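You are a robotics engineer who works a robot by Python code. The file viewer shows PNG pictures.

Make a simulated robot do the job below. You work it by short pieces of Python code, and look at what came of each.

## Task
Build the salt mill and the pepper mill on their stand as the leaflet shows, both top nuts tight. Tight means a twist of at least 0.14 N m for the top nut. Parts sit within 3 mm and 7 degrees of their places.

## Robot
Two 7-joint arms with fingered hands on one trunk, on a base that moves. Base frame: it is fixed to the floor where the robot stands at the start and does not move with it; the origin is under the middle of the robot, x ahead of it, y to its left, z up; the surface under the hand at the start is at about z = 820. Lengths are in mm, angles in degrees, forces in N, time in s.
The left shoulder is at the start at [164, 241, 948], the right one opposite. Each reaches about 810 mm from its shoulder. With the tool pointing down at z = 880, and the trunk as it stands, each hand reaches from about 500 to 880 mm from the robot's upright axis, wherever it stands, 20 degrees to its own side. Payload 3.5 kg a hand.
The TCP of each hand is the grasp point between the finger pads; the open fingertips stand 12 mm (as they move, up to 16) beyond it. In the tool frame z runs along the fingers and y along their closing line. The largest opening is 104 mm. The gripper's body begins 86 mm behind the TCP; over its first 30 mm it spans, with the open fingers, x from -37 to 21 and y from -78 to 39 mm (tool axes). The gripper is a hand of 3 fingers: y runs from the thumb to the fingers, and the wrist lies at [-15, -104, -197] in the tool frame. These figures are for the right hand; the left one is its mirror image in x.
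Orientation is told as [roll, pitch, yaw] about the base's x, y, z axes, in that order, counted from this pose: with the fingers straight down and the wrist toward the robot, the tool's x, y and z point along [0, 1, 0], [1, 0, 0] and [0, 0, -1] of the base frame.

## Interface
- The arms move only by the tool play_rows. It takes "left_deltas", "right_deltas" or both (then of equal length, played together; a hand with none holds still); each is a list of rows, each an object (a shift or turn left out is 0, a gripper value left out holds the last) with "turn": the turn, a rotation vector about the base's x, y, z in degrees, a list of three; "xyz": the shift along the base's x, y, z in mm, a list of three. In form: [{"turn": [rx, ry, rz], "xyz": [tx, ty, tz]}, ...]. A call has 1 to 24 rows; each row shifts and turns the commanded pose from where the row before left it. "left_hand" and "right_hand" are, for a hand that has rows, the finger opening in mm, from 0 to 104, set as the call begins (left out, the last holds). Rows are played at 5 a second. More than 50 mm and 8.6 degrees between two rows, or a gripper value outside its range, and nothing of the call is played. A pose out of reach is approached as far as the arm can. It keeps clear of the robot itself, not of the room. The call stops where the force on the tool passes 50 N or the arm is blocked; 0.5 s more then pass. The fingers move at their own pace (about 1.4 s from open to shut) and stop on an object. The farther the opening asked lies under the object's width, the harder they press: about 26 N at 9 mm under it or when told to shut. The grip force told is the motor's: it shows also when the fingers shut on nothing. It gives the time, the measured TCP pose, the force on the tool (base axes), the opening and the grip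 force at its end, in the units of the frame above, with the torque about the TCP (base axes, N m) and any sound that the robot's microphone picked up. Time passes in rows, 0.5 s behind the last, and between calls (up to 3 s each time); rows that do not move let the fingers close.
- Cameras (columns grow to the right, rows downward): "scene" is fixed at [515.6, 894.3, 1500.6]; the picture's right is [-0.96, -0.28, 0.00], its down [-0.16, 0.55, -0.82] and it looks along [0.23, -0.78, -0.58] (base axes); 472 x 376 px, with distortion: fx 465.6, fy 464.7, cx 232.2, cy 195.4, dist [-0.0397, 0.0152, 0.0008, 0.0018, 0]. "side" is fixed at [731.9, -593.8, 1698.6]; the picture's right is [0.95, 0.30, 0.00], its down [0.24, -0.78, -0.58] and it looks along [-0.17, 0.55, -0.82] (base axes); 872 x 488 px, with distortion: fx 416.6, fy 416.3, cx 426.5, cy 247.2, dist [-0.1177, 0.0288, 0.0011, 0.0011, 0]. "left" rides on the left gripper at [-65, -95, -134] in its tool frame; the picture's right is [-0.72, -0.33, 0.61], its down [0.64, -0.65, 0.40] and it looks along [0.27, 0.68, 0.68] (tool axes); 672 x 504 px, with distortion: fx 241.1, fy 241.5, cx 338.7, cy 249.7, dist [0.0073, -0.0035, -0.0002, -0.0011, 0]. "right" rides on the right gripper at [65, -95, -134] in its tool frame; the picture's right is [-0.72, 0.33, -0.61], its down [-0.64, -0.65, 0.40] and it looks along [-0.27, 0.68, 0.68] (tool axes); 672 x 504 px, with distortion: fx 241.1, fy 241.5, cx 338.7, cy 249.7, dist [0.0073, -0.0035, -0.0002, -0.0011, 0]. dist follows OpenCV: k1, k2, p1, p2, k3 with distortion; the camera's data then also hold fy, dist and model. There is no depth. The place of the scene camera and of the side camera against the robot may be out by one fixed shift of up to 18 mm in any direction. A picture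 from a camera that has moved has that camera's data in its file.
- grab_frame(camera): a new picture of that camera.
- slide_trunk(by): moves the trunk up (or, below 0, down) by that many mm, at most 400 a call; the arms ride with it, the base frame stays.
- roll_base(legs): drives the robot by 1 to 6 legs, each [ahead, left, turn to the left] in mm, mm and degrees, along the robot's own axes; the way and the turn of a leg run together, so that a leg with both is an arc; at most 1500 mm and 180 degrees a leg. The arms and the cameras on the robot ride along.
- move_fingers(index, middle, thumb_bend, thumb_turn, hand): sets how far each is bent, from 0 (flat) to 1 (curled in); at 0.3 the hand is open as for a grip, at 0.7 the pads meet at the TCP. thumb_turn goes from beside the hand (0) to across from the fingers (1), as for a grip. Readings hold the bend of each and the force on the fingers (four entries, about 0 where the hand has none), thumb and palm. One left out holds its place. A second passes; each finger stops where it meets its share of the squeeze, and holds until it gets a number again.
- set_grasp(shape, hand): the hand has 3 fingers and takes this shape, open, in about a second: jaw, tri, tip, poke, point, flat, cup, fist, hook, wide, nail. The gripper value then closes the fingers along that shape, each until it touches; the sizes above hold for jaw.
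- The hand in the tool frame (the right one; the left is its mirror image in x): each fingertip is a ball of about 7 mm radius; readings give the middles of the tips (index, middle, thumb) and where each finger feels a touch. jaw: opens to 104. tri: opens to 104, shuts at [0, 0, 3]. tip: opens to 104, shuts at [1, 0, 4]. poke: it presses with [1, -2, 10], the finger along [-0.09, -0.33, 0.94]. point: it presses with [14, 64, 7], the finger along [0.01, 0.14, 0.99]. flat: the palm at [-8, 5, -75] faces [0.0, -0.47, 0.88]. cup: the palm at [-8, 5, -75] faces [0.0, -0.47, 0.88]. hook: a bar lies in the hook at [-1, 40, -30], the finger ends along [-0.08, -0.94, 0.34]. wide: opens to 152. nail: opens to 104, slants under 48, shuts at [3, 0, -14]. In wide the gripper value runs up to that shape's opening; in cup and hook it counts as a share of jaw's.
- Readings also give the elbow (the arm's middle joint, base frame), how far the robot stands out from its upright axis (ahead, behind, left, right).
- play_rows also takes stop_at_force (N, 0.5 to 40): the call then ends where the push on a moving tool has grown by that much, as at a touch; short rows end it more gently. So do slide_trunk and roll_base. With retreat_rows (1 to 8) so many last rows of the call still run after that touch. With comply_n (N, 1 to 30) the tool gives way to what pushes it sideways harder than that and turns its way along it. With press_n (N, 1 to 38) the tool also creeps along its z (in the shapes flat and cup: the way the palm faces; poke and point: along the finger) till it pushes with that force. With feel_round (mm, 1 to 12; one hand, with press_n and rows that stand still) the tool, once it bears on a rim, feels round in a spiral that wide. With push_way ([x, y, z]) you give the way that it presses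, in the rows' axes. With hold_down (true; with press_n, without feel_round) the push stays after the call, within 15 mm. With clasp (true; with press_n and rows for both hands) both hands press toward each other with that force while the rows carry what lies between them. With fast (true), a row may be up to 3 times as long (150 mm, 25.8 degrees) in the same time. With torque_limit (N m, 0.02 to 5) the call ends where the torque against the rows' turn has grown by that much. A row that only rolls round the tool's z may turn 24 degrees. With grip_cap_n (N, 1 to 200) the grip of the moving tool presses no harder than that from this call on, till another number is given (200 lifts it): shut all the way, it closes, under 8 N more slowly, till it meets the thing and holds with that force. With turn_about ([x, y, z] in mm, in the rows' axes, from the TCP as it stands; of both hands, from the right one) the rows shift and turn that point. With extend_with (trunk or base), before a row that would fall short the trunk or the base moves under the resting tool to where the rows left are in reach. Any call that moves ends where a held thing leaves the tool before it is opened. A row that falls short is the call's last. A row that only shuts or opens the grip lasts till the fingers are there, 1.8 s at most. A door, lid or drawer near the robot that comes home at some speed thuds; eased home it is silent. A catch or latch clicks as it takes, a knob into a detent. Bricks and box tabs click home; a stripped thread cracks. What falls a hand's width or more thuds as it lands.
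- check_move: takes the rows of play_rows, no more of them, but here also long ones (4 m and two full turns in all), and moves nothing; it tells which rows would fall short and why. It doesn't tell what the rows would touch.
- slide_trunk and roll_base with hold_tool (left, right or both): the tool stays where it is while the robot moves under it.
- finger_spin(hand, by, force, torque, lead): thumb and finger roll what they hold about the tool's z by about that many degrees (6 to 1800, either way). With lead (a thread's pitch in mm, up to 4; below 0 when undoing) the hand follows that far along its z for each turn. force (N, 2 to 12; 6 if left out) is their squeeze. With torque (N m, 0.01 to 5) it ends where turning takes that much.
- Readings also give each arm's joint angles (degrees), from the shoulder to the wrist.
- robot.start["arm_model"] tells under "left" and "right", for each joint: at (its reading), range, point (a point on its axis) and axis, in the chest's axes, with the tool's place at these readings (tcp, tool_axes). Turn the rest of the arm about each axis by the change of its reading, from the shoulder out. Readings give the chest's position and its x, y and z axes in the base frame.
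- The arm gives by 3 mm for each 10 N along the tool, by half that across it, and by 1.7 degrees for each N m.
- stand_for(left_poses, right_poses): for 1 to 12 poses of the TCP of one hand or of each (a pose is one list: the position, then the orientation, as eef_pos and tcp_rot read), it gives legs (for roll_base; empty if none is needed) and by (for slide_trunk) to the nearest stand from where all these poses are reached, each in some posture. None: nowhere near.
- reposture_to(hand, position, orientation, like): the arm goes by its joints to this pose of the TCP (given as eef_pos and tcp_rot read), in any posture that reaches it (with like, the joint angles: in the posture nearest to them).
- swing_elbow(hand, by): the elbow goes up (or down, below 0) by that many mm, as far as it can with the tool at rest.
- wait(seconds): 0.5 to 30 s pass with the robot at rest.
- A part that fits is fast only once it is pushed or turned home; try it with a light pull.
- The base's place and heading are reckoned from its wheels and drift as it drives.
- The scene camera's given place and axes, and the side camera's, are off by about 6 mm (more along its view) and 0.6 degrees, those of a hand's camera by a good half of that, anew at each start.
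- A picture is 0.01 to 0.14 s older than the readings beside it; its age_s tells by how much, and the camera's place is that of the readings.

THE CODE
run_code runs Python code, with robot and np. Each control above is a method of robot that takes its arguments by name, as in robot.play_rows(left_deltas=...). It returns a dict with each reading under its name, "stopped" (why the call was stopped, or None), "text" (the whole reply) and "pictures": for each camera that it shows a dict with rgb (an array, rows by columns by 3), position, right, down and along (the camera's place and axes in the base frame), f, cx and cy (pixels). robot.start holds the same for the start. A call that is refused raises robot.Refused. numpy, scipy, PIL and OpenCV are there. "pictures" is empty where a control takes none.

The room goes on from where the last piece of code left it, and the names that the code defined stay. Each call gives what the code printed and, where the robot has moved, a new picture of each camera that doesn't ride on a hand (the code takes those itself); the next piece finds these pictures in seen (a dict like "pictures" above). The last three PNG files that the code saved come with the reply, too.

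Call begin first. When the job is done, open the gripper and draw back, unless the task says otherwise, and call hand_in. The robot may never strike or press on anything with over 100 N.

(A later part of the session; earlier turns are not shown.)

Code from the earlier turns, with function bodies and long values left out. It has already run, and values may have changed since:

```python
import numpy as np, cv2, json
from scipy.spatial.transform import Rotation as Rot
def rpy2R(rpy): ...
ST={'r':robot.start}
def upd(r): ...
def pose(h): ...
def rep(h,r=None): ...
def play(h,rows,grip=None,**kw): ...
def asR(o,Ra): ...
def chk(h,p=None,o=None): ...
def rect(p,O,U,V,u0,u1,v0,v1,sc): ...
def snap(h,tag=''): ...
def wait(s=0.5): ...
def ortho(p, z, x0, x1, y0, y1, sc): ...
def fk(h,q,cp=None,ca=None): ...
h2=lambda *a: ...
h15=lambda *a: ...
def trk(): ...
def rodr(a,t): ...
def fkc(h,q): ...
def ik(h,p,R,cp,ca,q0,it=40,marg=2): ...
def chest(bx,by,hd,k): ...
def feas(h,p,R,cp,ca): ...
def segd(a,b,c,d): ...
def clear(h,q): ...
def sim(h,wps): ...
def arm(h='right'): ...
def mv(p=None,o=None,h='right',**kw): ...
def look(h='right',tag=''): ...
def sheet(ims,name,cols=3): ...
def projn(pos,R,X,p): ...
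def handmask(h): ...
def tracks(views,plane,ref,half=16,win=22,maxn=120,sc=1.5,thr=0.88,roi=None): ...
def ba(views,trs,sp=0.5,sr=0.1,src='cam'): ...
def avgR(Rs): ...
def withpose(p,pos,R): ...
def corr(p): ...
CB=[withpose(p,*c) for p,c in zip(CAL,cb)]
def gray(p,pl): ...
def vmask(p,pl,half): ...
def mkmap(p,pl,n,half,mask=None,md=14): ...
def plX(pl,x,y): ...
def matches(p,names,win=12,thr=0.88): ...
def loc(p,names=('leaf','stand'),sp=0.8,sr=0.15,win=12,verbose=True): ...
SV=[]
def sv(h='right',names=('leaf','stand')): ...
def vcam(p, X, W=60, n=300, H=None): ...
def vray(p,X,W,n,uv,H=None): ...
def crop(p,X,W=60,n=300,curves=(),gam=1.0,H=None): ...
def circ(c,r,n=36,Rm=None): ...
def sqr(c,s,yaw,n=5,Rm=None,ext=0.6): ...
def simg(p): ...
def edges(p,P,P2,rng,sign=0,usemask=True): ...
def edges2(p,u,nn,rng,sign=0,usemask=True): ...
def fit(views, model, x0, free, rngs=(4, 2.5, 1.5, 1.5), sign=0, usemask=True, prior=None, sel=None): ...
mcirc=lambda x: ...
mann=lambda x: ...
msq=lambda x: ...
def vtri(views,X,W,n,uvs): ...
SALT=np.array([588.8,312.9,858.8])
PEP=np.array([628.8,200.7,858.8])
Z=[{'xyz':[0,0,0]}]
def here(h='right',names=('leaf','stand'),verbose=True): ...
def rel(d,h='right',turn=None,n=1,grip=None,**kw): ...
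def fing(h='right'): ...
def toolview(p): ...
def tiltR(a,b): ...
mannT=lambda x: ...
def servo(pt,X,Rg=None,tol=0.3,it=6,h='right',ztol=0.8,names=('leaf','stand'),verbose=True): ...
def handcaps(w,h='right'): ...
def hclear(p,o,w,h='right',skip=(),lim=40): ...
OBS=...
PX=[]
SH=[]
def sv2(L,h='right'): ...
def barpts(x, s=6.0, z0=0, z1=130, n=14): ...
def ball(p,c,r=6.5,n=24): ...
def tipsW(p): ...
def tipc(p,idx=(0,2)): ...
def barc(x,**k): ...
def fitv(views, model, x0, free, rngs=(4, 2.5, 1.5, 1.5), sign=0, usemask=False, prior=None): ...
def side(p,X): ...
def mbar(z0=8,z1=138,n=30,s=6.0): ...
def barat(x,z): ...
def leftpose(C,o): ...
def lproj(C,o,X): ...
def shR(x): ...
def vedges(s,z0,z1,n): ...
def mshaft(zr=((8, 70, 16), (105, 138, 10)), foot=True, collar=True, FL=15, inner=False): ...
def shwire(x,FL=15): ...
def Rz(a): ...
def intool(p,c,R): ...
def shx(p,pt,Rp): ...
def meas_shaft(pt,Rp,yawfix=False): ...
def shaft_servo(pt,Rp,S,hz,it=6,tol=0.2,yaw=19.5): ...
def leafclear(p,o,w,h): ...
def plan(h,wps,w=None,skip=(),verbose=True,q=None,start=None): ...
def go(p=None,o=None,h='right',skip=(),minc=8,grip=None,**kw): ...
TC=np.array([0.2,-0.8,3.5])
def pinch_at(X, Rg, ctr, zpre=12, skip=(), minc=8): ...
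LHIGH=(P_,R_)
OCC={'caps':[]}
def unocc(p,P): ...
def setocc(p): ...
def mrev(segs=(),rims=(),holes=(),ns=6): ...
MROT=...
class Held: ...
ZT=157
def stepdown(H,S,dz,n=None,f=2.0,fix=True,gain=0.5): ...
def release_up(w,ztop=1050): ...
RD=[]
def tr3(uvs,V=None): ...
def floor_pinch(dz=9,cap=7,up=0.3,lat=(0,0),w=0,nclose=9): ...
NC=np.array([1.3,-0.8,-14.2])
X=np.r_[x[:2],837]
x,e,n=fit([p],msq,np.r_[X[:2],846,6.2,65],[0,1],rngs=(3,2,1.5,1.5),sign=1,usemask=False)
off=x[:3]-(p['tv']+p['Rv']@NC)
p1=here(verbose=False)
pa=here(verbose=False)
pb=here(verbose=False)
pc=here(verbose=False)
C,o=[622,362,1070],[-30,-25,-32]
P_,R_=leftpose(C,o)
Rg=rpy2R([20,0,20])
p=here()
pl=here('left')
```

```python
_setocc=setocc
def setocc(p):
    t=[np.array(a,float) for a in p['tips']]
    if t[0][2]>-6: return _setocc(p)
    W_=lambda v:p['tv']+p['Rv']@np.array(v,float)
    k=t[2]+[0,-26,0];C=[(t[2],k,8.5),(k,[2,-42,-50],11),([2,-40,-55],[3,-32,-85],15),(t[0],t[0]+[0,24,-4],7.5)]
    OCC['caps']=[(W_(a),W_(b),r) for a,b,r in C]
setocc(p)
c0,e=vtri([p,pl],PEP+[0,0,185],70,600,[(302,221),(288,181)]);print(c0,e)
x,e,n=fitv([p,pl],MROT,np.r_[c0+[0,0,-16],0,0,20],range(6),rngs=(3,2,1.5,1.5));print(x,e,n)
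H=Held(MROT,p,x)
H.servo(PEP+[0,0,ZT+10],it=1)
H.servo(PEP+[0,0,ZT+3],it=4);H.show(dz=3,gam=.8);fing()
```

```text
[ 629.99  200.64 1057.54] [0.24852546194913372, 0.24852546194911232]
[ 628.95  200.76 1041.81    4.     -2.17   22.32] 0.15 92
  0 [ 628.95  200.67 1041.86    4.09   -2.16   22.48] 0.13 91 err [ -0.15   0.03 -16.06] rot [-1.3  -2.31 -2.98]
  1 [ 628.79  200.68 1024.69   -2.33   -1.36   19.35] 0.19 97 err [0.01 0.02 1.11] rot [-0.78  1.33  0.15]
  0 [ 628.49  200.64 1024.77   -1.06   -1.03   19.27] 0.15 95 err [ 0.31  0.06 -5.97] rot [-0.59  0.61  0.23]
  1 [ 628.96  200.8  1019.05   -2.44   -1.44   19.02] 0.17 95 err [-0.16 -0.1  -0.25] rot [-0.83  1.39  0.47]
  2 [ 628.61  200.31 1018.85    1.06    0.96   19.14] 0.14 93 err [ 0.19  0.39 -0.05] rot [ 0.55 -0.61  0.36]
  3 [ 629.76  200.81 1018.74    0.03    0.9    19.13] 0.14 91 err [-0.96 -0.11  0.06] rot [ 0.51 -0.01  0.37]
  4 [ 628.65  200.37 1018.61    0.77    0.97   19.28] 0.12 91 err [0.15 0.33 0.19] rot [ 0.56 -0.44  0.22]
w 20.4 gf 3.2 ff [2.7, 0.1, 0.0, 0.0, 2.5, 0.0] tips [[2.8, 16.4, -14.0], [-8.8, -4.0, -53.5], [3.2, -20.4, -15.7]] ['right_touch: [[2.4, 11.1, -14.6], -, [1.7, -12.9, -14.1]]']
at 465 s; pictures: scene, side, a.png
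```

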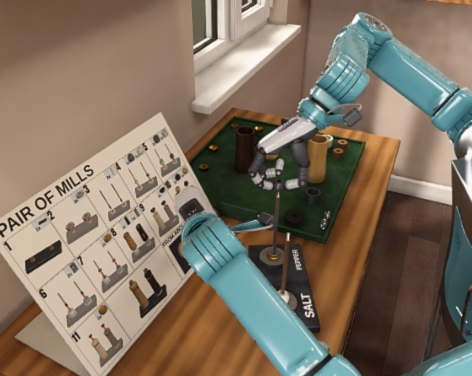

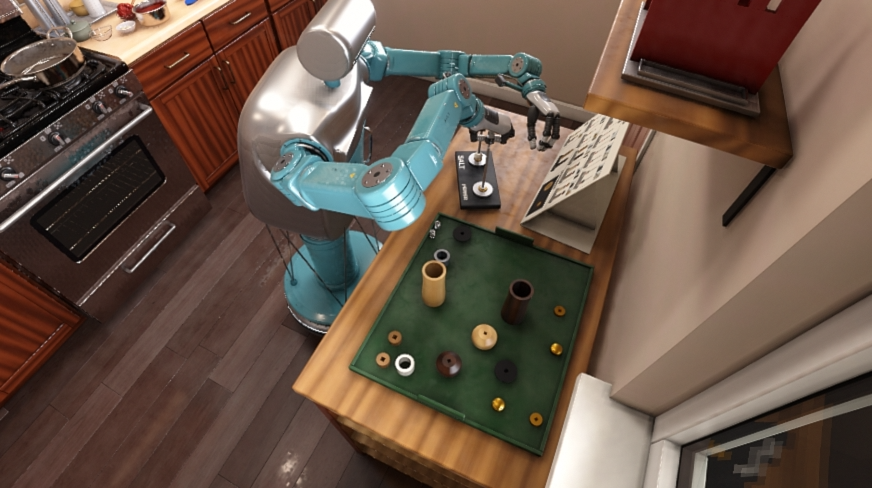

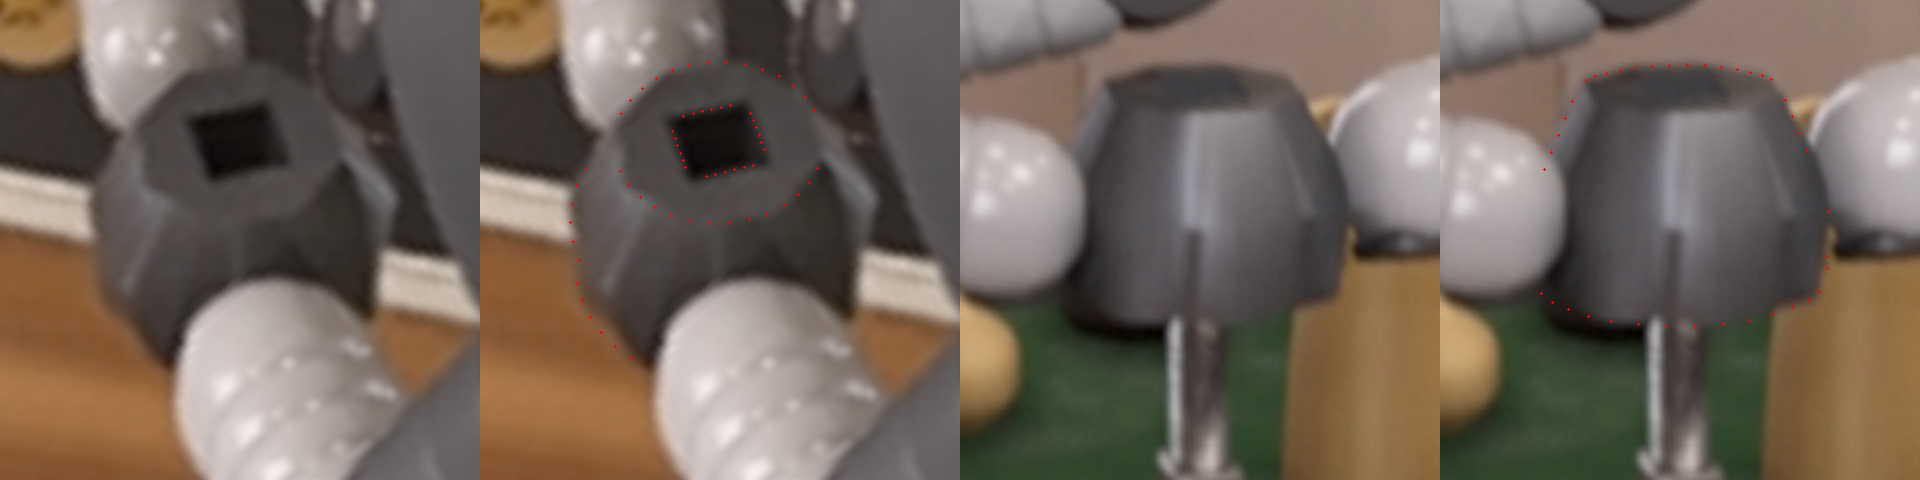

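```python
for dz in (7,7,5,6,12):
    if not stepdown(H,PEP,dz):break
H.show(dz=3,gam=.8);fing();rep('right')
```

```text
z 153.1 xy err [ 0.32 -0.08] lean/yaw [ 3.84  0.2  19.65] slip [-0.28  0.14 -0.23] F [1.4, -0.1, -0.6] gf 3.1 
z 147.0 xy err [-0.3   0.56] lean/yaw [ 0.62  1.29 18.85] slip [ 0.35 -0.16  0.19] F [-0.4, -0.3, 0.2] gf 3.0 
z 141.4 xy err [-0.48 -0.16] lean/yaw [-1.26  1.19 19.35] slip [ 0.24 -0.03 -0.03] F [0.3, 0.5, -0.7] gf 2.8 
z 135.7 xy err [ 0.13 -0.36] lean/yaw [ 1.2   0.76 19.19] slip [-0.39 -0.1   0.24] F [0.7, 0.0, -1.0] gf 3.0 
z 123.6 xy err [ 0.44 -0.28] lean/yaw [ 1.14 -1.61  3.12] slip [ 0.04  0.17 -0.36] F [0.1, 0.7, -0.4] gf 2.8 
w 20.4 gf 2.6 ff [2.6, 0.0, 0.0, 0.0, 2.5, 0.0] tips [[2.8, 16.4, -14.0], [-8.8, -4.0, -53.5], [3.2, -20.4, -15.7]] ['right_touch: [[2.1, 11.6, -14.5], -, [0.4, -13.2, -13.3]]']
t=472.6 right pos=[628.3, 204.5, 974.6] rot=[17.4, -0.3, 17.1] F=[-0.3, 0.5, -0.6] T=[0.05, 0.01, 0.01] w=20.4 gf=2.6 stop=None
at 473 s; pictures: scene, side, a.png
```

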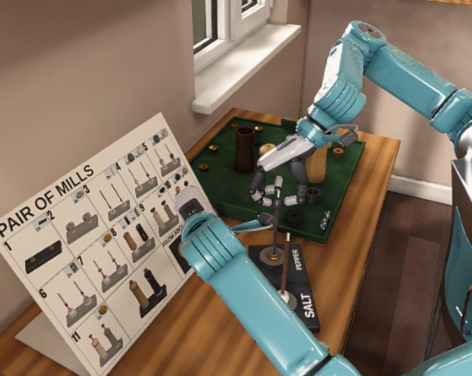

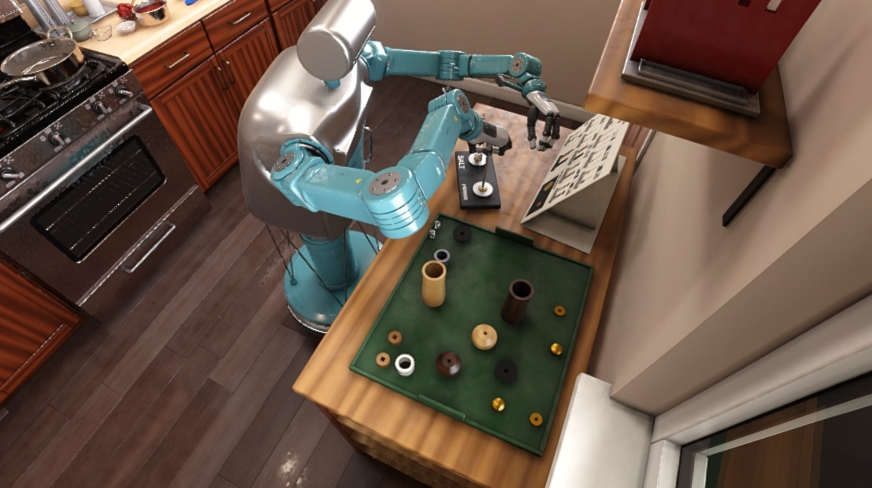

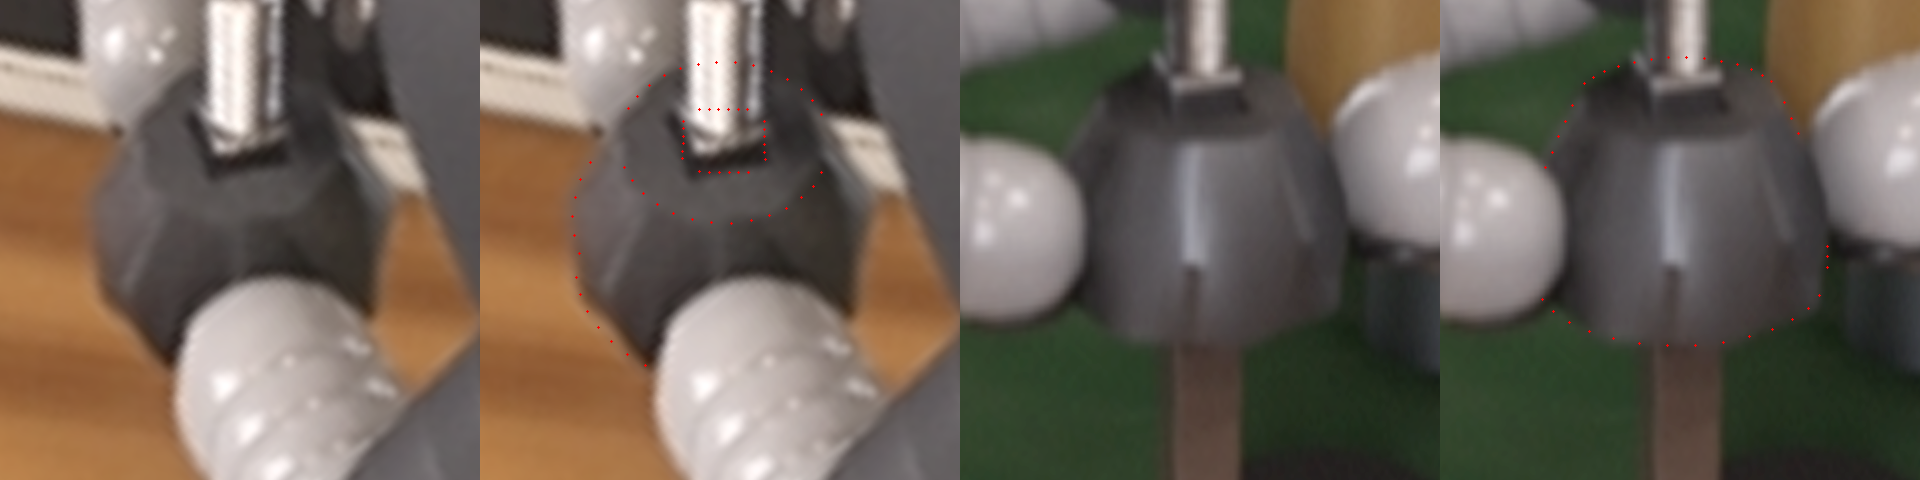

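```python
Rv=H.p['Rv'];ctr=Rv@np.array([2,-1,-14.])
r=rel([0,0,-16],turn=Rv[:,1]*10,n=8,turn_about=ctr.tolist(),stop_at_force=3);rep('right');fing()
H.Rp=(Rot.from_rotvec([0,-10,0],degrees=True).as_matrix()@H.Rp);H.pt=np.array([2,-1,-14.])+Rot.from_rotvec([0,-10,0],degrees=True).as_matrix()@(H.pt-np.array([2,-1,-14.]))
H.sq=False;print(H.meas(),H.x[2]-PEP[2])
sheet([H.p['rgb'],H.pl['rgb']],'b.png',2)
```

```text
t=474.7 right pos=[628.9, 207.9, 958.6] rot=[27.4, -0.1, 17.0] F=[0.3, -0.1, 0.3] T=[0.02, -0.02, -0.02] w=20.4 gf=3.1 stop=None
w 20.4 gf 3.1 ff [2.4, 0.0, 0.0, 0.0, 2.4, 0.0] tips [[2.8, 16.4, -14.0], [-8.8, -4.0, -53.5], [3.2, -20.4, -15.7]] ['right_touch: [[2.2, 10.2, -14.9], -, [0.4, -13.4, -15.2]]']
[628.49 201.2  966.36  -1.2   -2.62   3.05] 107.55632617864126
at 475 s; pictures: scene, side, b.png
```

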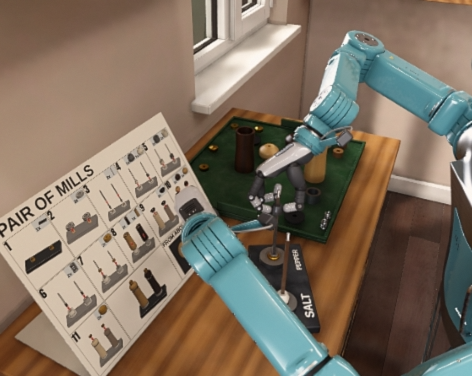

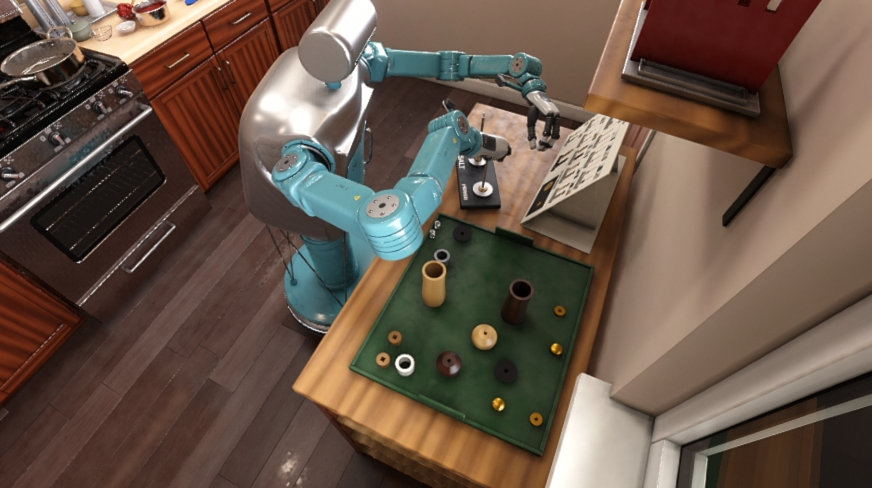

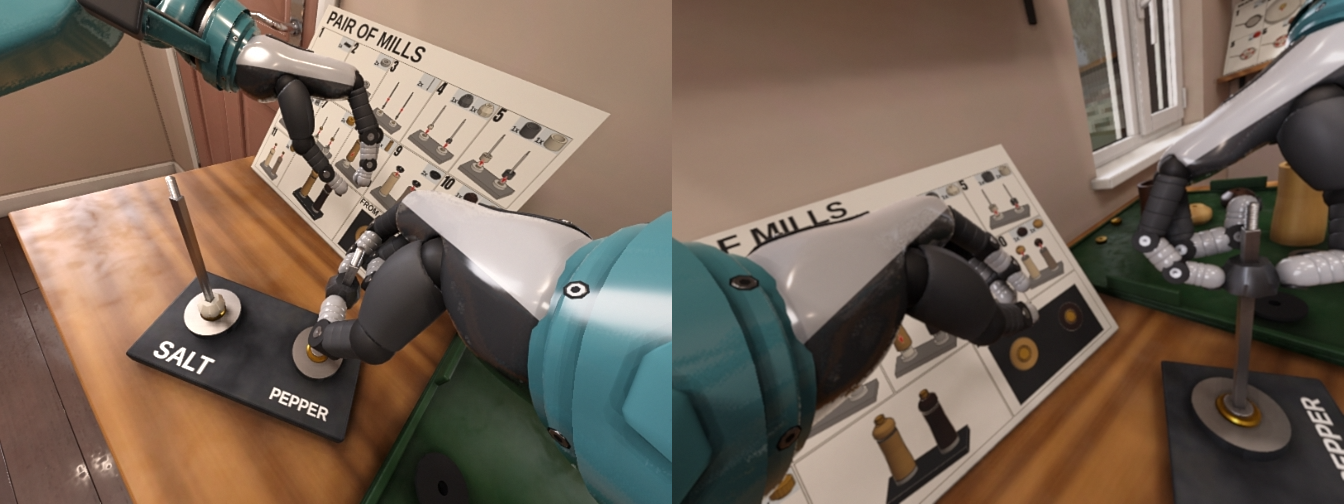

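```python
ok=True
for dz in (20,20,20,20,18):
    ok=stepdown(H,PEP,dz,n=6,f=2.5)
    if not ok:break
if ok: stepdown(H,PEP,H.x[2]-PEP[2]-3.5,n=3,f=2.5)
H.show(dz=3,gam=.8);fing()
```

```text
z 88.4 xy err [-0.41 -0.31] lean/yaw [-3.48 -4.44  3.04] slip [0.29 0.19 0.03] F [0.0, -0.8, -0.4] gf 2.5 
z 68.4 xy err [ 0.09 -0.76] lean/yaw [-3.95 -2.06  3.07] slip [-0.03 -0.32 -0.07] F [-0.4, -0.3, 0.1] gf 3.2 
z 48.5 xy err [ 0.34 -0.31] lean/yaw [-0.28 -2.47  3.07] slip [-0.48  0.04  0.1 ] F [-0.8, -0.1, -0.3] gf 2.9 
z 28.6 xy err [-0.35 -0.34] lean/yaw [-2.5  -4.62  3.05] slip [ 0.51  0.25 -0.44] F [0.1, 0.1, -1.0] gf 3.6 
z 10.9 xy err [-0.09  0.79] lean/yaw [-0.49  3.28  3.06] slip [-0.39 -1.37 -0.12] F [0.1, 0.5, 0.1] gf 3.2 
z 3.3 xy err [0.9  0.04] lean/yaw [ 2.78 -0.36  3.07] slip [-0.44  0.86 -0.2 ] F [-0.8, -1.0, 0.0] gf 2.9 
w 20.4 gf 3.1 ff [2.5, 0.0, 0.0, 0.0, 2.4, 0.0] tips [[2.8, 16.4, -14.0], [-8.8, -4.0, -53.5], [3.2, -20.4, -15.7]] ['right_touch: [[1.2, 10.3, -12.5], -, [0.4, -14.1, -13.7]]']
at 487 s; pictures: scene, side, a.png
```

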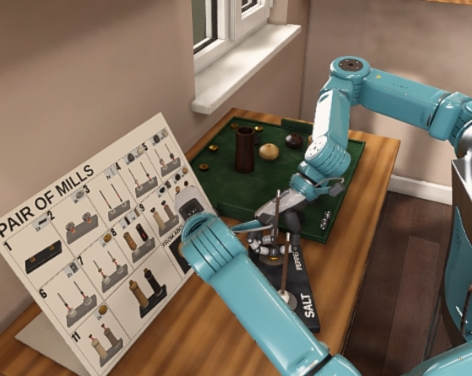

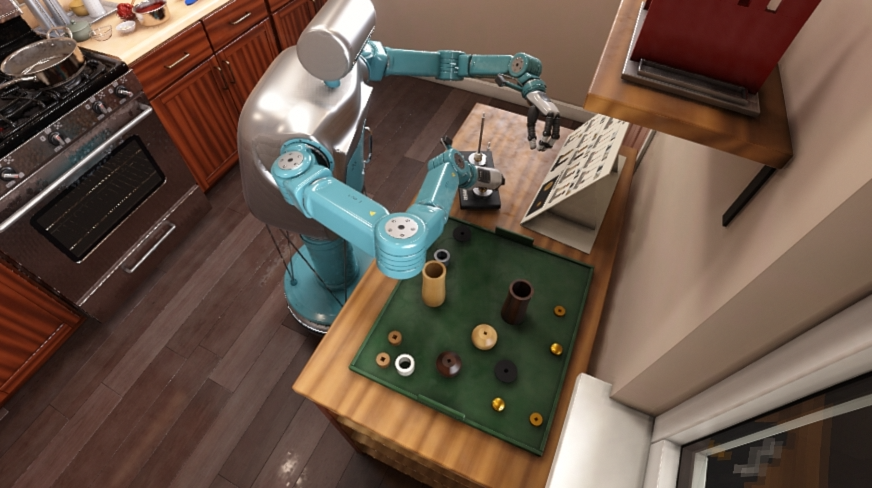

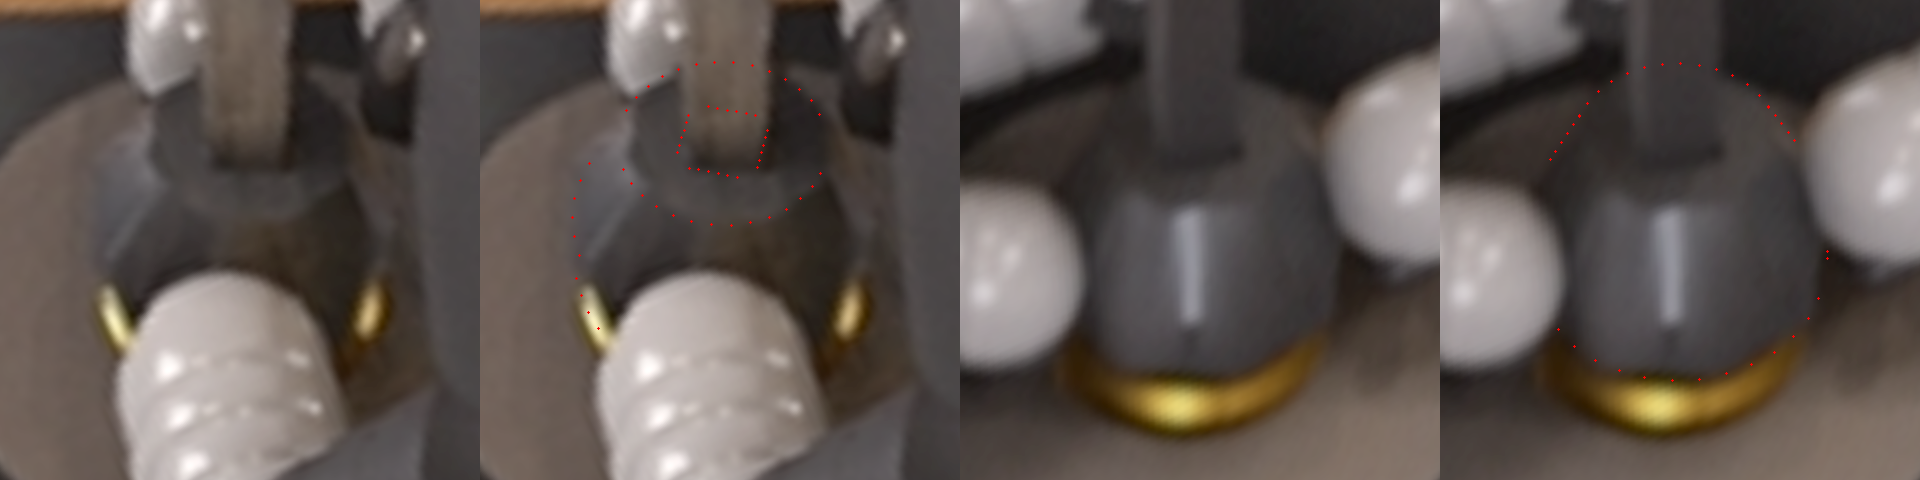

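```python
release_up(36,1035)
go([645,120,1040],[25,0,5])
upd(robot.set_grasp(shape='tip',hand='right'));play('right',Z*4,52)
vW=[SH[1],SH[2],SH[3],SH[4],SH[5]]
xbw,e,n=fit(vW,mann,[594,-325,852,18,12.5],range(5),sign=0);print(xbw,e,n)
vD=[SV[1],SH[0],PX[0],CB[0],CB[3]]
xbd,e,n=fit(vD,mann,[586,-46,852,18,12.5],range(5),sign=0);print(xbd,e,n)
ims=[crop(q,x_[:3]-[0,0,8],70,360,[mann(x_)[0],circ(np.r_[x_[:2],829.5],x_[3])],gam=.7) for x_,V in((xbw,vW),(xbd,vD)) for q in V]
sheet(ims,'a.png',5)
```

```text
w 36.0 gf 0.0 ff [0.0, 0.0, 0.0, 0.0, 0.0, 0.0] tips [[2.3, 26.0, -13.8], [-9.0, -4.3, -46.3], [2.0, -26.1, -14.3]] []
t=492.2 right pos=[629.6, 202.7, 1033.7] rot=[27.4, -0.1, 17.0] F=[0.2, -0.2, 0.6] T=[-0.02, 0.01, 0.02] w=36.0 gf=0.1 stop=None
go right [645.6, 119.3, 1040.5] [25.1, -0.1, 5.1] F=[0.1, -0.4, 0.4] clr=18 elbow=[493.3, -255.3, 1163.6] w=36.0
[ 593.71 -326.12  851.41   19.36   12.94] 0.2582755914190652 301
[587.9  -44.74 853.52  19.02  12.99] 0.2359286639480656 352
at 496 s; pictures: scene, side, a.png
```

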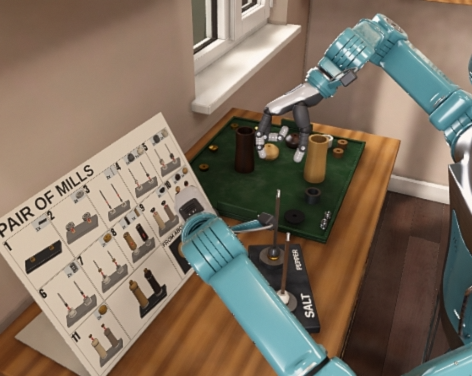

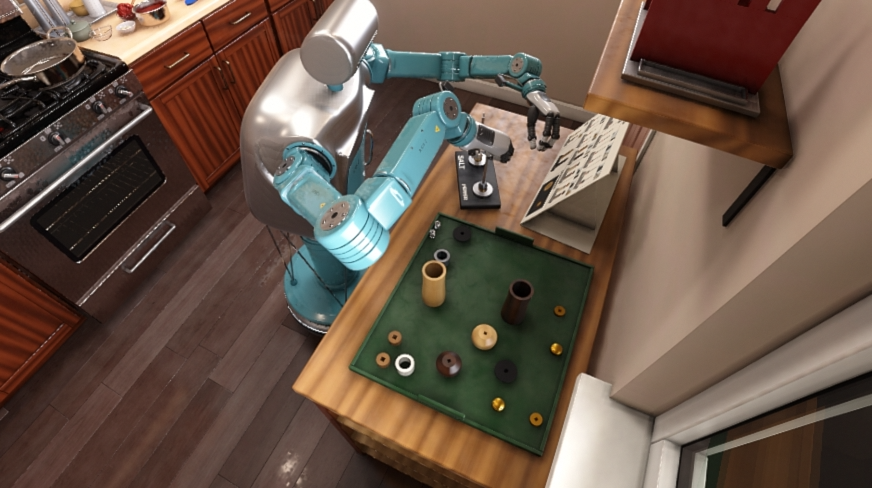

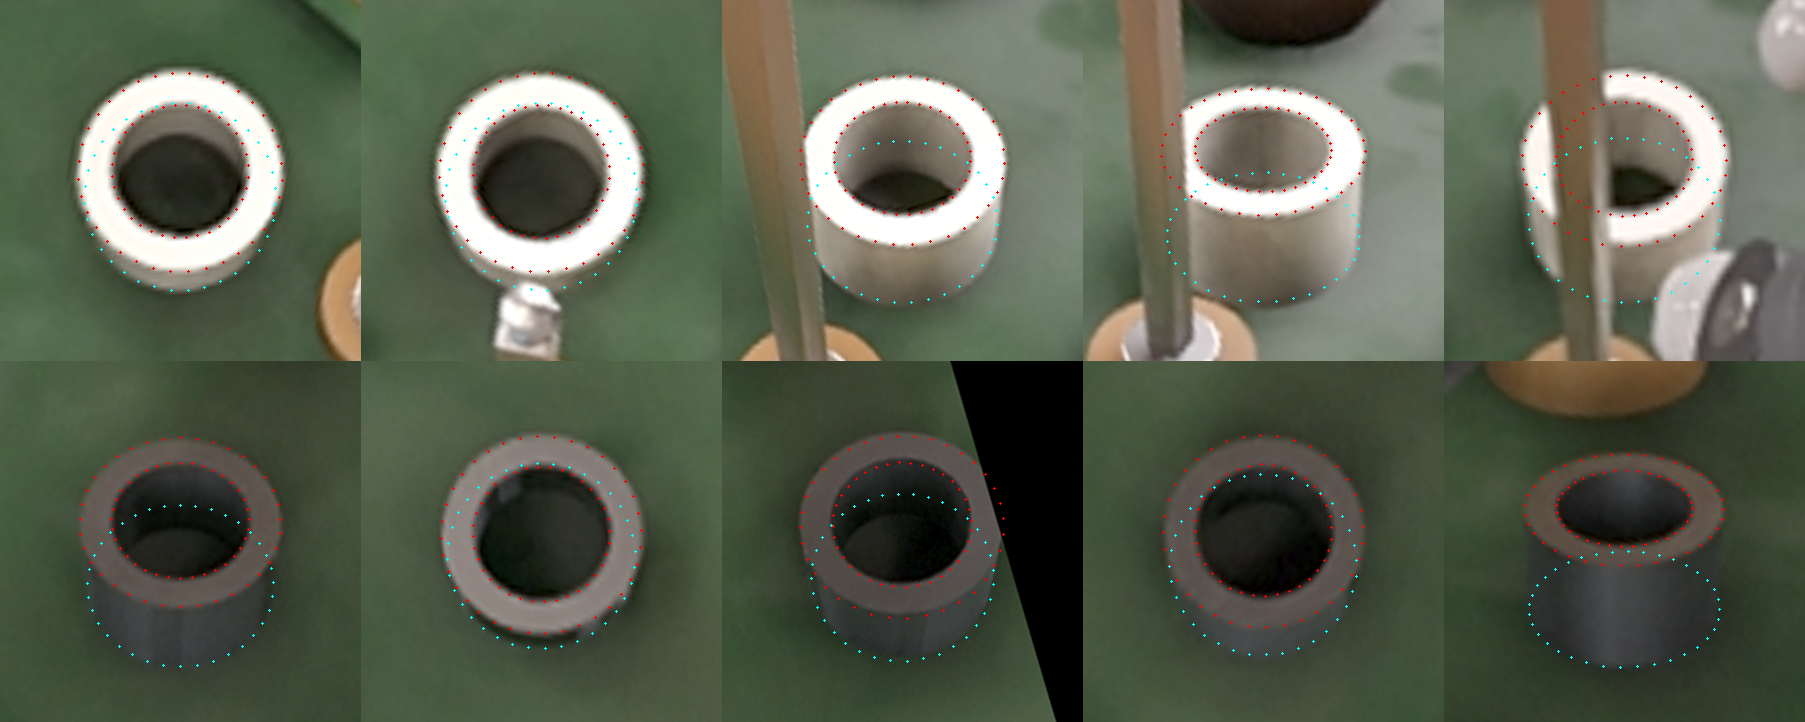

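```python
OBS.update({'burrW':(594,-326,853,19),'burrD':(588,-45,853,19),'hold1':(552,-275,844,14),'hold2':(546,-330,844,14)})
xl,e,n=fit([SH[0],SH[1],CB[0],SV[1]],mann,[598,-146,945,24,18],range(5),rngs=(6,4,2,1.5));print('bodyL',xl,e,n)
xk,e,n=fit([RD[0],SH[0],CB[0],SH[1],SV[3]],mann,[781,-135,945,24,18],range(5),rngs=(6,4,2,1.5));print('bodyD',xk,e,n)
def scan(X,roll,w,skip,yaws=range(-60,131,15),ctr=None,pitch=0):
    r=ST['r'];cp=np.array(r['chest position']);ca=np.array(r['chest axes']).T
    for y in yaws:
        R=rpy2R([roll,pitch,y]);P=np.array(X)-R@(TC if ctr is None else ctr);q,e=ik('right',P,R,cp,ca,r['right_joint angles'],60)
        c=hclear(P,R,w,skip=skip,lim=20);a,pts=clear('right',q)
        print(y,'ik',round(e),np.round(q).astype(int),'elb',np.round(pts[3]).astype(int),c,{k:int(v) for k,v in a.items() if v<15 and k[:4]=='body'})
print('W');scan([594,-326,843],25,52,('burrW',),range(-45,61,15))
print('D');scan([588,-45,843],25,52,('burrD',))
```

```text
bodyL [ 598.99 -149.03  941.22   22.25   22.23] 0.46200412325821494 178
bodyD [ 782.54 -135.9   941.03   19.62   19.62] 0.3815184249172362 276
W
-45 ik 0 [ 135  129 -109  130   58  -65   68] elb [ 180 -354  956] {'hold1': (10, 4), 'hold2': (10, 4)} {}
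-30 ik 0 [ 134  128 -107  122   74  -60   44] elb [ 181 -355  961] {'hold1': (13, 4), 'hold2': (2, 4)} {}
-15 ik 0 [ 133  125 -106  113   91  -59   20] elb [ 194 -362  971] {'hold2': (-4, 4)} {}
0 ik 0 [ 133  120 -107  103  105  -63   -1] elb [ 218 -371  981] {'hold2': (-7, 4)} {}
15 ik 0 [ 133  113 -109   93  116  -70  -20] elb [ 249 -378  996] {'knobD': (16, 0), 'hold2': (-6, 4)} {}
30 ik 0 [ 131  105 -111   83  125  -78  -37] elb [ 286 -382 1014] {'knobD': (13, 3), 'hold2': (0, 4)} {}
45 ik 0 [ 127   97 -112   73  132  -86  -52] elb [ 326 -379 1031] {'knobD': (6, 3), 'hold2': (7, 4)} {}
60 ik 0 [ 122   88 -111   65  135  -95  -66] elb [ 365 -370 1043] {'knobD': (5, 3), 'hold2': (16, 4)} {}
D
-60 ik 38 [ 118   49 -107  142   64 -112  170] elb [ 527 -248 1081] {'bodyL': (14, 3)} {}
-45 ik 52 [ 134   57 -122  142   62  -90  149] elb [ 487 -285 1118] {'bodyL': (10, 3)} {}
-30 ik 53 [ 137   74 -124  142   58  -73  119] elb [ 423 -343 1083] {'bodyL': (3, 6)} {'bodyL': 8}
-15 ik 39 [ 130   88 -118  142   59  -60   94] elb [ 367 -369 1046] {'bodyL': (0, 6)} {'bodyL': -14}
0 ik 18 [ 123   94 -113  142   64  -50   74] elb [ 339 -377 1036] {'bodyL': (-2, 6)} {'bodyL': -15}
15 ik 0 [ 119   95 -109  140   74  -44   53] elb [ 330 -378 1035] {'bodyL': (-10, 6)} {'bodyL': -15}
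30 ik 0 [ 118   92 -107  132   96  -43   24] elb [ 346 -375 1039] {'bodyL': (-20, 7)} {'bodyL': -35}
45 ik 0 [ 116   87 -105  123  113  -48   -1] elb [ 372 -368 1044] {'bodyL': (-21, 7)} {'bodyL': -47}
60 ik 0 [ 112   81 -101  115  124  -56  -20] elb [ 402 -356 1046] {'bodyL': (-21, 7)} {'bodyL': -42}
75 ik 0 [109  74 -98 107 130 -66 -34] elb [ 434 -339 1045] {'bodyL': (-14, 7)} {'bodyL': -26}
90 ik 0 [107  67 -95 100 133 -77 -45] elb [ 465 -318 1042] {'bodyL': (4, 7)} {'bodyL': -9}
105 ik 0 [105  60 -93  95 133 -87 -55] elb [ 492 -294 1038] {} {'bodyL': 7}
120 ik 0 [104  54 -91  91 131 -96 -64] elb [ 514 -268 1035] {} {'bodyL': 10}
at 496 s; pictures: none, as the robot has not moved
```

```python
OBS.update({'bodyL':(598,-147,943,26),'bodyD':(782,-136,943,26)})
for ro,pi in ((10,0),(0,0)):
    print('D roll',ro);scan([588,-45,845],ro,52,('burrD',),range(-30,131,20),pitch=pi)
for ro in (25,10):
    print('spr2',ro);scan([542,21,842],ro,26,('spr2',),range(-10,131,20))
```

```text
D roll 10
-30 ik 30 [ 135   59 -119  142   65  -90  126] elb [ 478 -295 1115] {} {}
-10 ik 31 [ 134   73 -118  142   62  -75   95] elb [ 429 -339 1084] {} {}
10 ik 17 [ 128   84 -113  142   65  -62   67] elb [ 384 -363 1055] {} {'bodyL': 6}
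30 ik 0 [ 123   89 -107  140   75  -53   39] elb [ 364 -370 1046] {'bodyL': (10, 7)} {'bodyL': 0}
50 ik 0 [ 120   87 -105  131   96  -51    5] elb [ 375 -367 1048] {'bodyL': (-1, 7)} {'bodyL': -16}
70 ik 0 [ 116   81 -101  122  114  -56  -24] elb [ 401 -357 1051] {'bodyL': (-3, 7)} {'bodyL': -22}
90 ik 0 [112  74 -97 113 124 -67 -45] elb [ 433 -340 1051] {'bodyL': (0, 7)} {'bodyL': -15}
110 ik 0 [108  67 -93 106 128 -79 -62] elb [ 466 -317 1047] {'bodyL': (15, 7)} {'bodyL': -2}
130 ik 0 [106  59 -90 100 128 -91 -76] elb [ 495 -290 1043] {} {'bodyL': 12}
D roll 0
-30 ik 12 [ 133   53 -118  142   68  -97  127] elb [ 500 -270 1122] {} {}
-10 ik 24 [ 134   62 -118  142   63  -85  101] elb [ 469 -305 1108] {} {}
10 ik 23 [ 132   74 -115  142   63  -72   72] elb [ 427 -341 1080] {} {}
30 ik 9 [ 127   83 -110  142   68  -60   45] elb [ 390 -361 1057] {} {'bodyL': 13}
50 ik 0 [ 123   86 -106  138   82  -53   15] elb [ 377 -366 1050] {'bodyL': (13, 7)} {'bodyL': 3}
70 ik 0 [ 120   84 -103  130  101  -53  -18] elb [ 387 -362 1051] {'bodyL': (4, 7)} {'bodyL': -10}
90 ik 0 [115  79 -99 122 116 -60 -45] elb [ 411 -352 1053] {'bodyL': (2, 7)} {'bodyL': -15}
110 ik 0 [111  73 -95 114 124 -71 -65] elb [ 440 -335 1051] {'bodyL': (6, 7)} {'bodyL': -12}
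130 ik 0 [108  66 -91 107 127 -83 -81] elb [ 470 -314 1046] {'bodyL': (15, 8)} {'bodyL': -1}
spr2 25
-10 ik 69 [ 138   67 -126  142   64  -59  107] elb [ 449 -323 1102] {'burrD': (14, 3), 'spr1': (16, 0)} {}
10 ik 42 [ 127   81 -118  142   69  -46   73] elb [ 397 -358 1056] {'spr1': (9, 0)} {}
30 ik 10 [ 118   85 -109  142   79  -42   48] elb [ 383 -364 1046] {'lid1': (15, 2), 'spr1': (1, 0)} {}
50 ik 0 [ 114   81 -105  134  102  -43   14] elb [ 401 -357 1047] {'bodyL': (17, 7), 'lid1': (13, 2), 'spr1': (-4, 0)} {'bodyL': 9}
70 ik 0 [110  73 -99 124 120 -53 -14] elb [ 438 -337 1046] {'bodyL': (14, 7), 'lid1': (15, 2), 'spr1': (-6, 0)} {'bodyL': 1}
90 ik 0 [106  64 -95 114 128 -66 -32] elb [ 476 -308 1041] {'burrD': (15, 5), 'spr1': (-4, 2)} {'bodyL': 3}
110 ik 0 [104  55 -92 106 131 -79 -46] elb [ 511 -272 1035] {'burrD': (16, 5), 'spr1': (-9, 2)} {'bodyL': 3}
130 ik 0 [103  46 -90 100 130 -92 -57] elb [ 538 -233 1029] {'spr1': (-7, 2)} {'bodyL': 4}
spr2 10
-10 ik 52 [ 136   47 -118  142   70  -80  119] elb [ 513 -244 1142] {'lid1': (19, 0), 'spr1': (16, 0)} {}
10 ik 48 [ 135   63 -119  142   69  -64   86] elb [ 467 -307 1108] {'lid1': (19, 0), 'spr1': (8, 0)} {}
30 ik 30 [ 127   74 -113  142   73  -53   56] elb [ 431 -339 1073] {'lid1': (17, 2), 'spr1': (0, 0)} {}
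50 ik 5 [ 120   78 -106  142   82  -49   30] elb [ 415 -350 1058] {'lid1': (16, 2), 'spr1': (-6, 0)} {}
70 ik 0 [ 117   75 -103  135  101  -49   -2] elb [ 428 -343 1056] {'spr1': (-8, 0)} {}
90 ik 0 [112  70 -98 126 116 -57 -29] elb [ 454 -326 1053] {'spr1': (-6, 2)} {}
110 ik 0 [108  62 -94 118 124 -69 -48] elb [ 484 -301 1048] {'burrD': (19, 5), 'spr1': (-9, 2)} {}
130 ik 0 [106  55 -90 112 127 -81 -63] elb [ 512 -272 1041] {'spr1': (-4, 2)} {}
at 496 s; pictures: none, as the robot has not moved
```

```python
go(LHIGH[0],LHIGH[1],h='left')
Rg=rpy2R([25,0,-40]);X=np.array([593.7,-326.1,846])
go([640,-100,1040],[25,0,-15]);go([610,-320,1000],Rg)
p=pinch_at(X,Rg,TC,zpre=4,skip=('burrW',))
MBUR=mrev(segs=[(19,0,19,24,'lr')],rims=[(19,24,'all','lr'),(13,24,'in','lr'),(19,0,'front','lr')])
setocc(p);x,e,n=fitv([p],MBUR,np.r_[X[:2],829,0,0,0],[0,1],rngs=(3,2,1.5));off=x[:3]-(p['tv']+p['Rv']@TC);print(x,e,n,'off',off)
sheet([p['rgb'],crop(p,x[:3]+[0,0,15],90,504,[MBUR(x,p,x)[0],tipc(p)])],'a.png',2)
```

```text
go left [700.9, 361.4, 968.4] [-30.4, -24.9, -27.7] F=[0.3, 0.2, -0.1] clr=59 elbow=[365.2, 629.4, 969.5] w=10.3
go right [637.6, -98.2, 1039.8] [25.2, 0.0, -15.0] F=[0.2, 0.5, -0.1] clr=89 elbow=[368.9, -366.6, 1080.4] w=51.4
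go right [611.1, -321.7, 1001.8] [24.7, 0.0, -40.0] F=[-0.9, -0.2, 0.0] clr=66 elbow=[257.1, -378.2, 999.0] w=51.4
go right [593.0, -326.9, 871.5] [25.3, -0.3, -39.9] F=[0.2, 0.0, 1.0] clr=21 elbow=[187.5, -350.2, 942.6] w=51.4
go right [594.4, -326.9, 853.0] [24.7, 0.1, -40.0] F=[-0.1, -0.1, -0.3] clr=10 elbow=[181.5, -350.4, 943.4] w=51.4
[ 593.35 -326.74  829.      0.      0.      0.  ] 0.18 55 off [ -1.22  -1.71 -21.01]
at 503 s; pictures: scene, side, a.png
```

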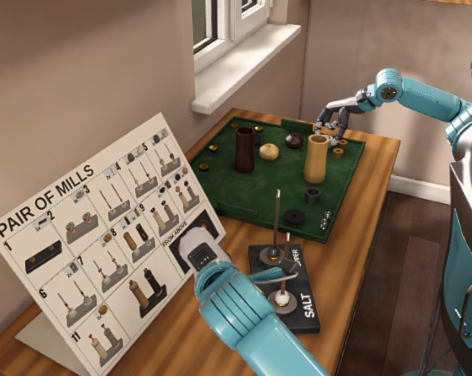

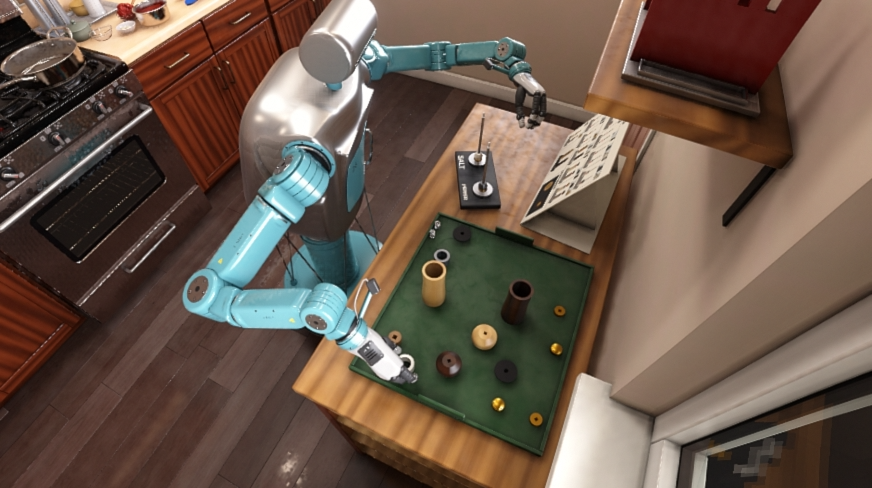

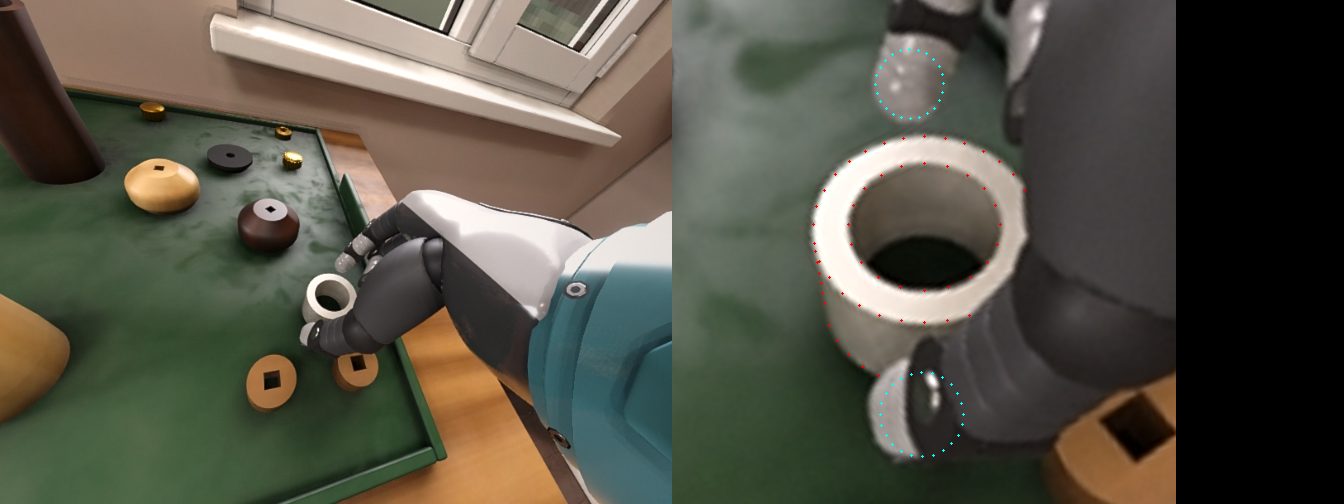

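```python
rel([off[0],off[1],-5],n=3,stop_at_force=3);rep('right')
play('right',Z*7,0,grip_cap_n=12);fing()
pa=here(verbose=False);setocc(pa);x,e,n=fitv([pa],MBUR,x,[0,1],rngs=(3,2,1.5));H=Held(MBUR,pa,x,sq=False);print(H.pt)
rel([0,0,20],n=4);fing();del OBS['burrW']
go([610,-320,1000],Rg,step=25);go([640,-100,1055],[25,0,-15],step=25);go([640,150,1065],[25,0,-5],step=25)
Rg=rpy2R([25,0,-5]);go(SALT+[0,0,ZT+25]-Rg@H.pt,Rg,step=25);fing()
print(H.meas(rngs=(4,3,2,1.5)),H.e);H.show(W=70,dz=10)
```

```text
t=504.4 right pos=[594.3, -328.8, 847.7] rot=[24.8, 0.1, -39.9] F=[-0.4, -0.6, -0.6] T=[0.0, -0.02, 0.01] w=51.4 gf=0.0 stop=None
w 34.3 gf 12.1 ff [11.0, 0.1, 0.0, 0.1, 11.0, 0.0] tips [[1.0, 21.5, 3.6], [-8.4, -3.2, -58.0], [-0.4, -24.0, 2.7]] ['right_touch: [[0.2, 16.8, 2.1], -, [0.4, -19.0, 2.9]]']
[-7.11  0.4  17.11]
w 34.3 gf 11.6 ff [11.0, 0.1, 0.0, 0.0, 11.0, 0.1] tips [[1.0, 21.5, 3.6], [-8.4, -3.2, -58.0], [-0.4, -24.0, 2.7]] ['right_touch: [[-0.3, 18.0, 3.0], -, [0.2, -19.2, 3.0]]']
go right [610.5, -319.9, 999.6] [25.1, 0.6, -39.9] F=[0.0, 0.3, -1.0] clr=35 elbow=[257.1, -378.1, 995.1] w=34.3
go right [640.7, -100.2, 1053.7] [25.3, -0.5, -15.4] F=[-0.9, 0.8, -0.2] clr=75 elbow=[374.3, -363.1, 1082.2] w=34.3
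go right [637.8, 150.0, 1066.8] [24.9, 0.3, -4.7] F=[-0.5, 0.2, -0.1] clr=53 elbow=[517.7, -208.3, 1168.2] w=34.3
go right [589.9, 311.0, 1057.9] [25.0, 0.0, -5.0] F=[-0.2, -0.3, -0.3] clr=30 elbow=[532.0, -49.5, 1204.3] w=34.3
w 34.3 gf 12.5 ff [10.8, 0.1, 0.0, 0.1, 10.8, 0.0] tips [[1.0, 21.5, 3.6], [-8.4, -3.2, -58.0], [-0.4, -24.0, 2.7]] ['right_touch: [[0.3, 17.8, 2.4], -, [-0.2, -19.0, 2.9]]']
[ 589.44  312.31 1041.04    1.06   -2.31   35.18] 0.22
at 518 s; pictures: scene, side, a.png
```

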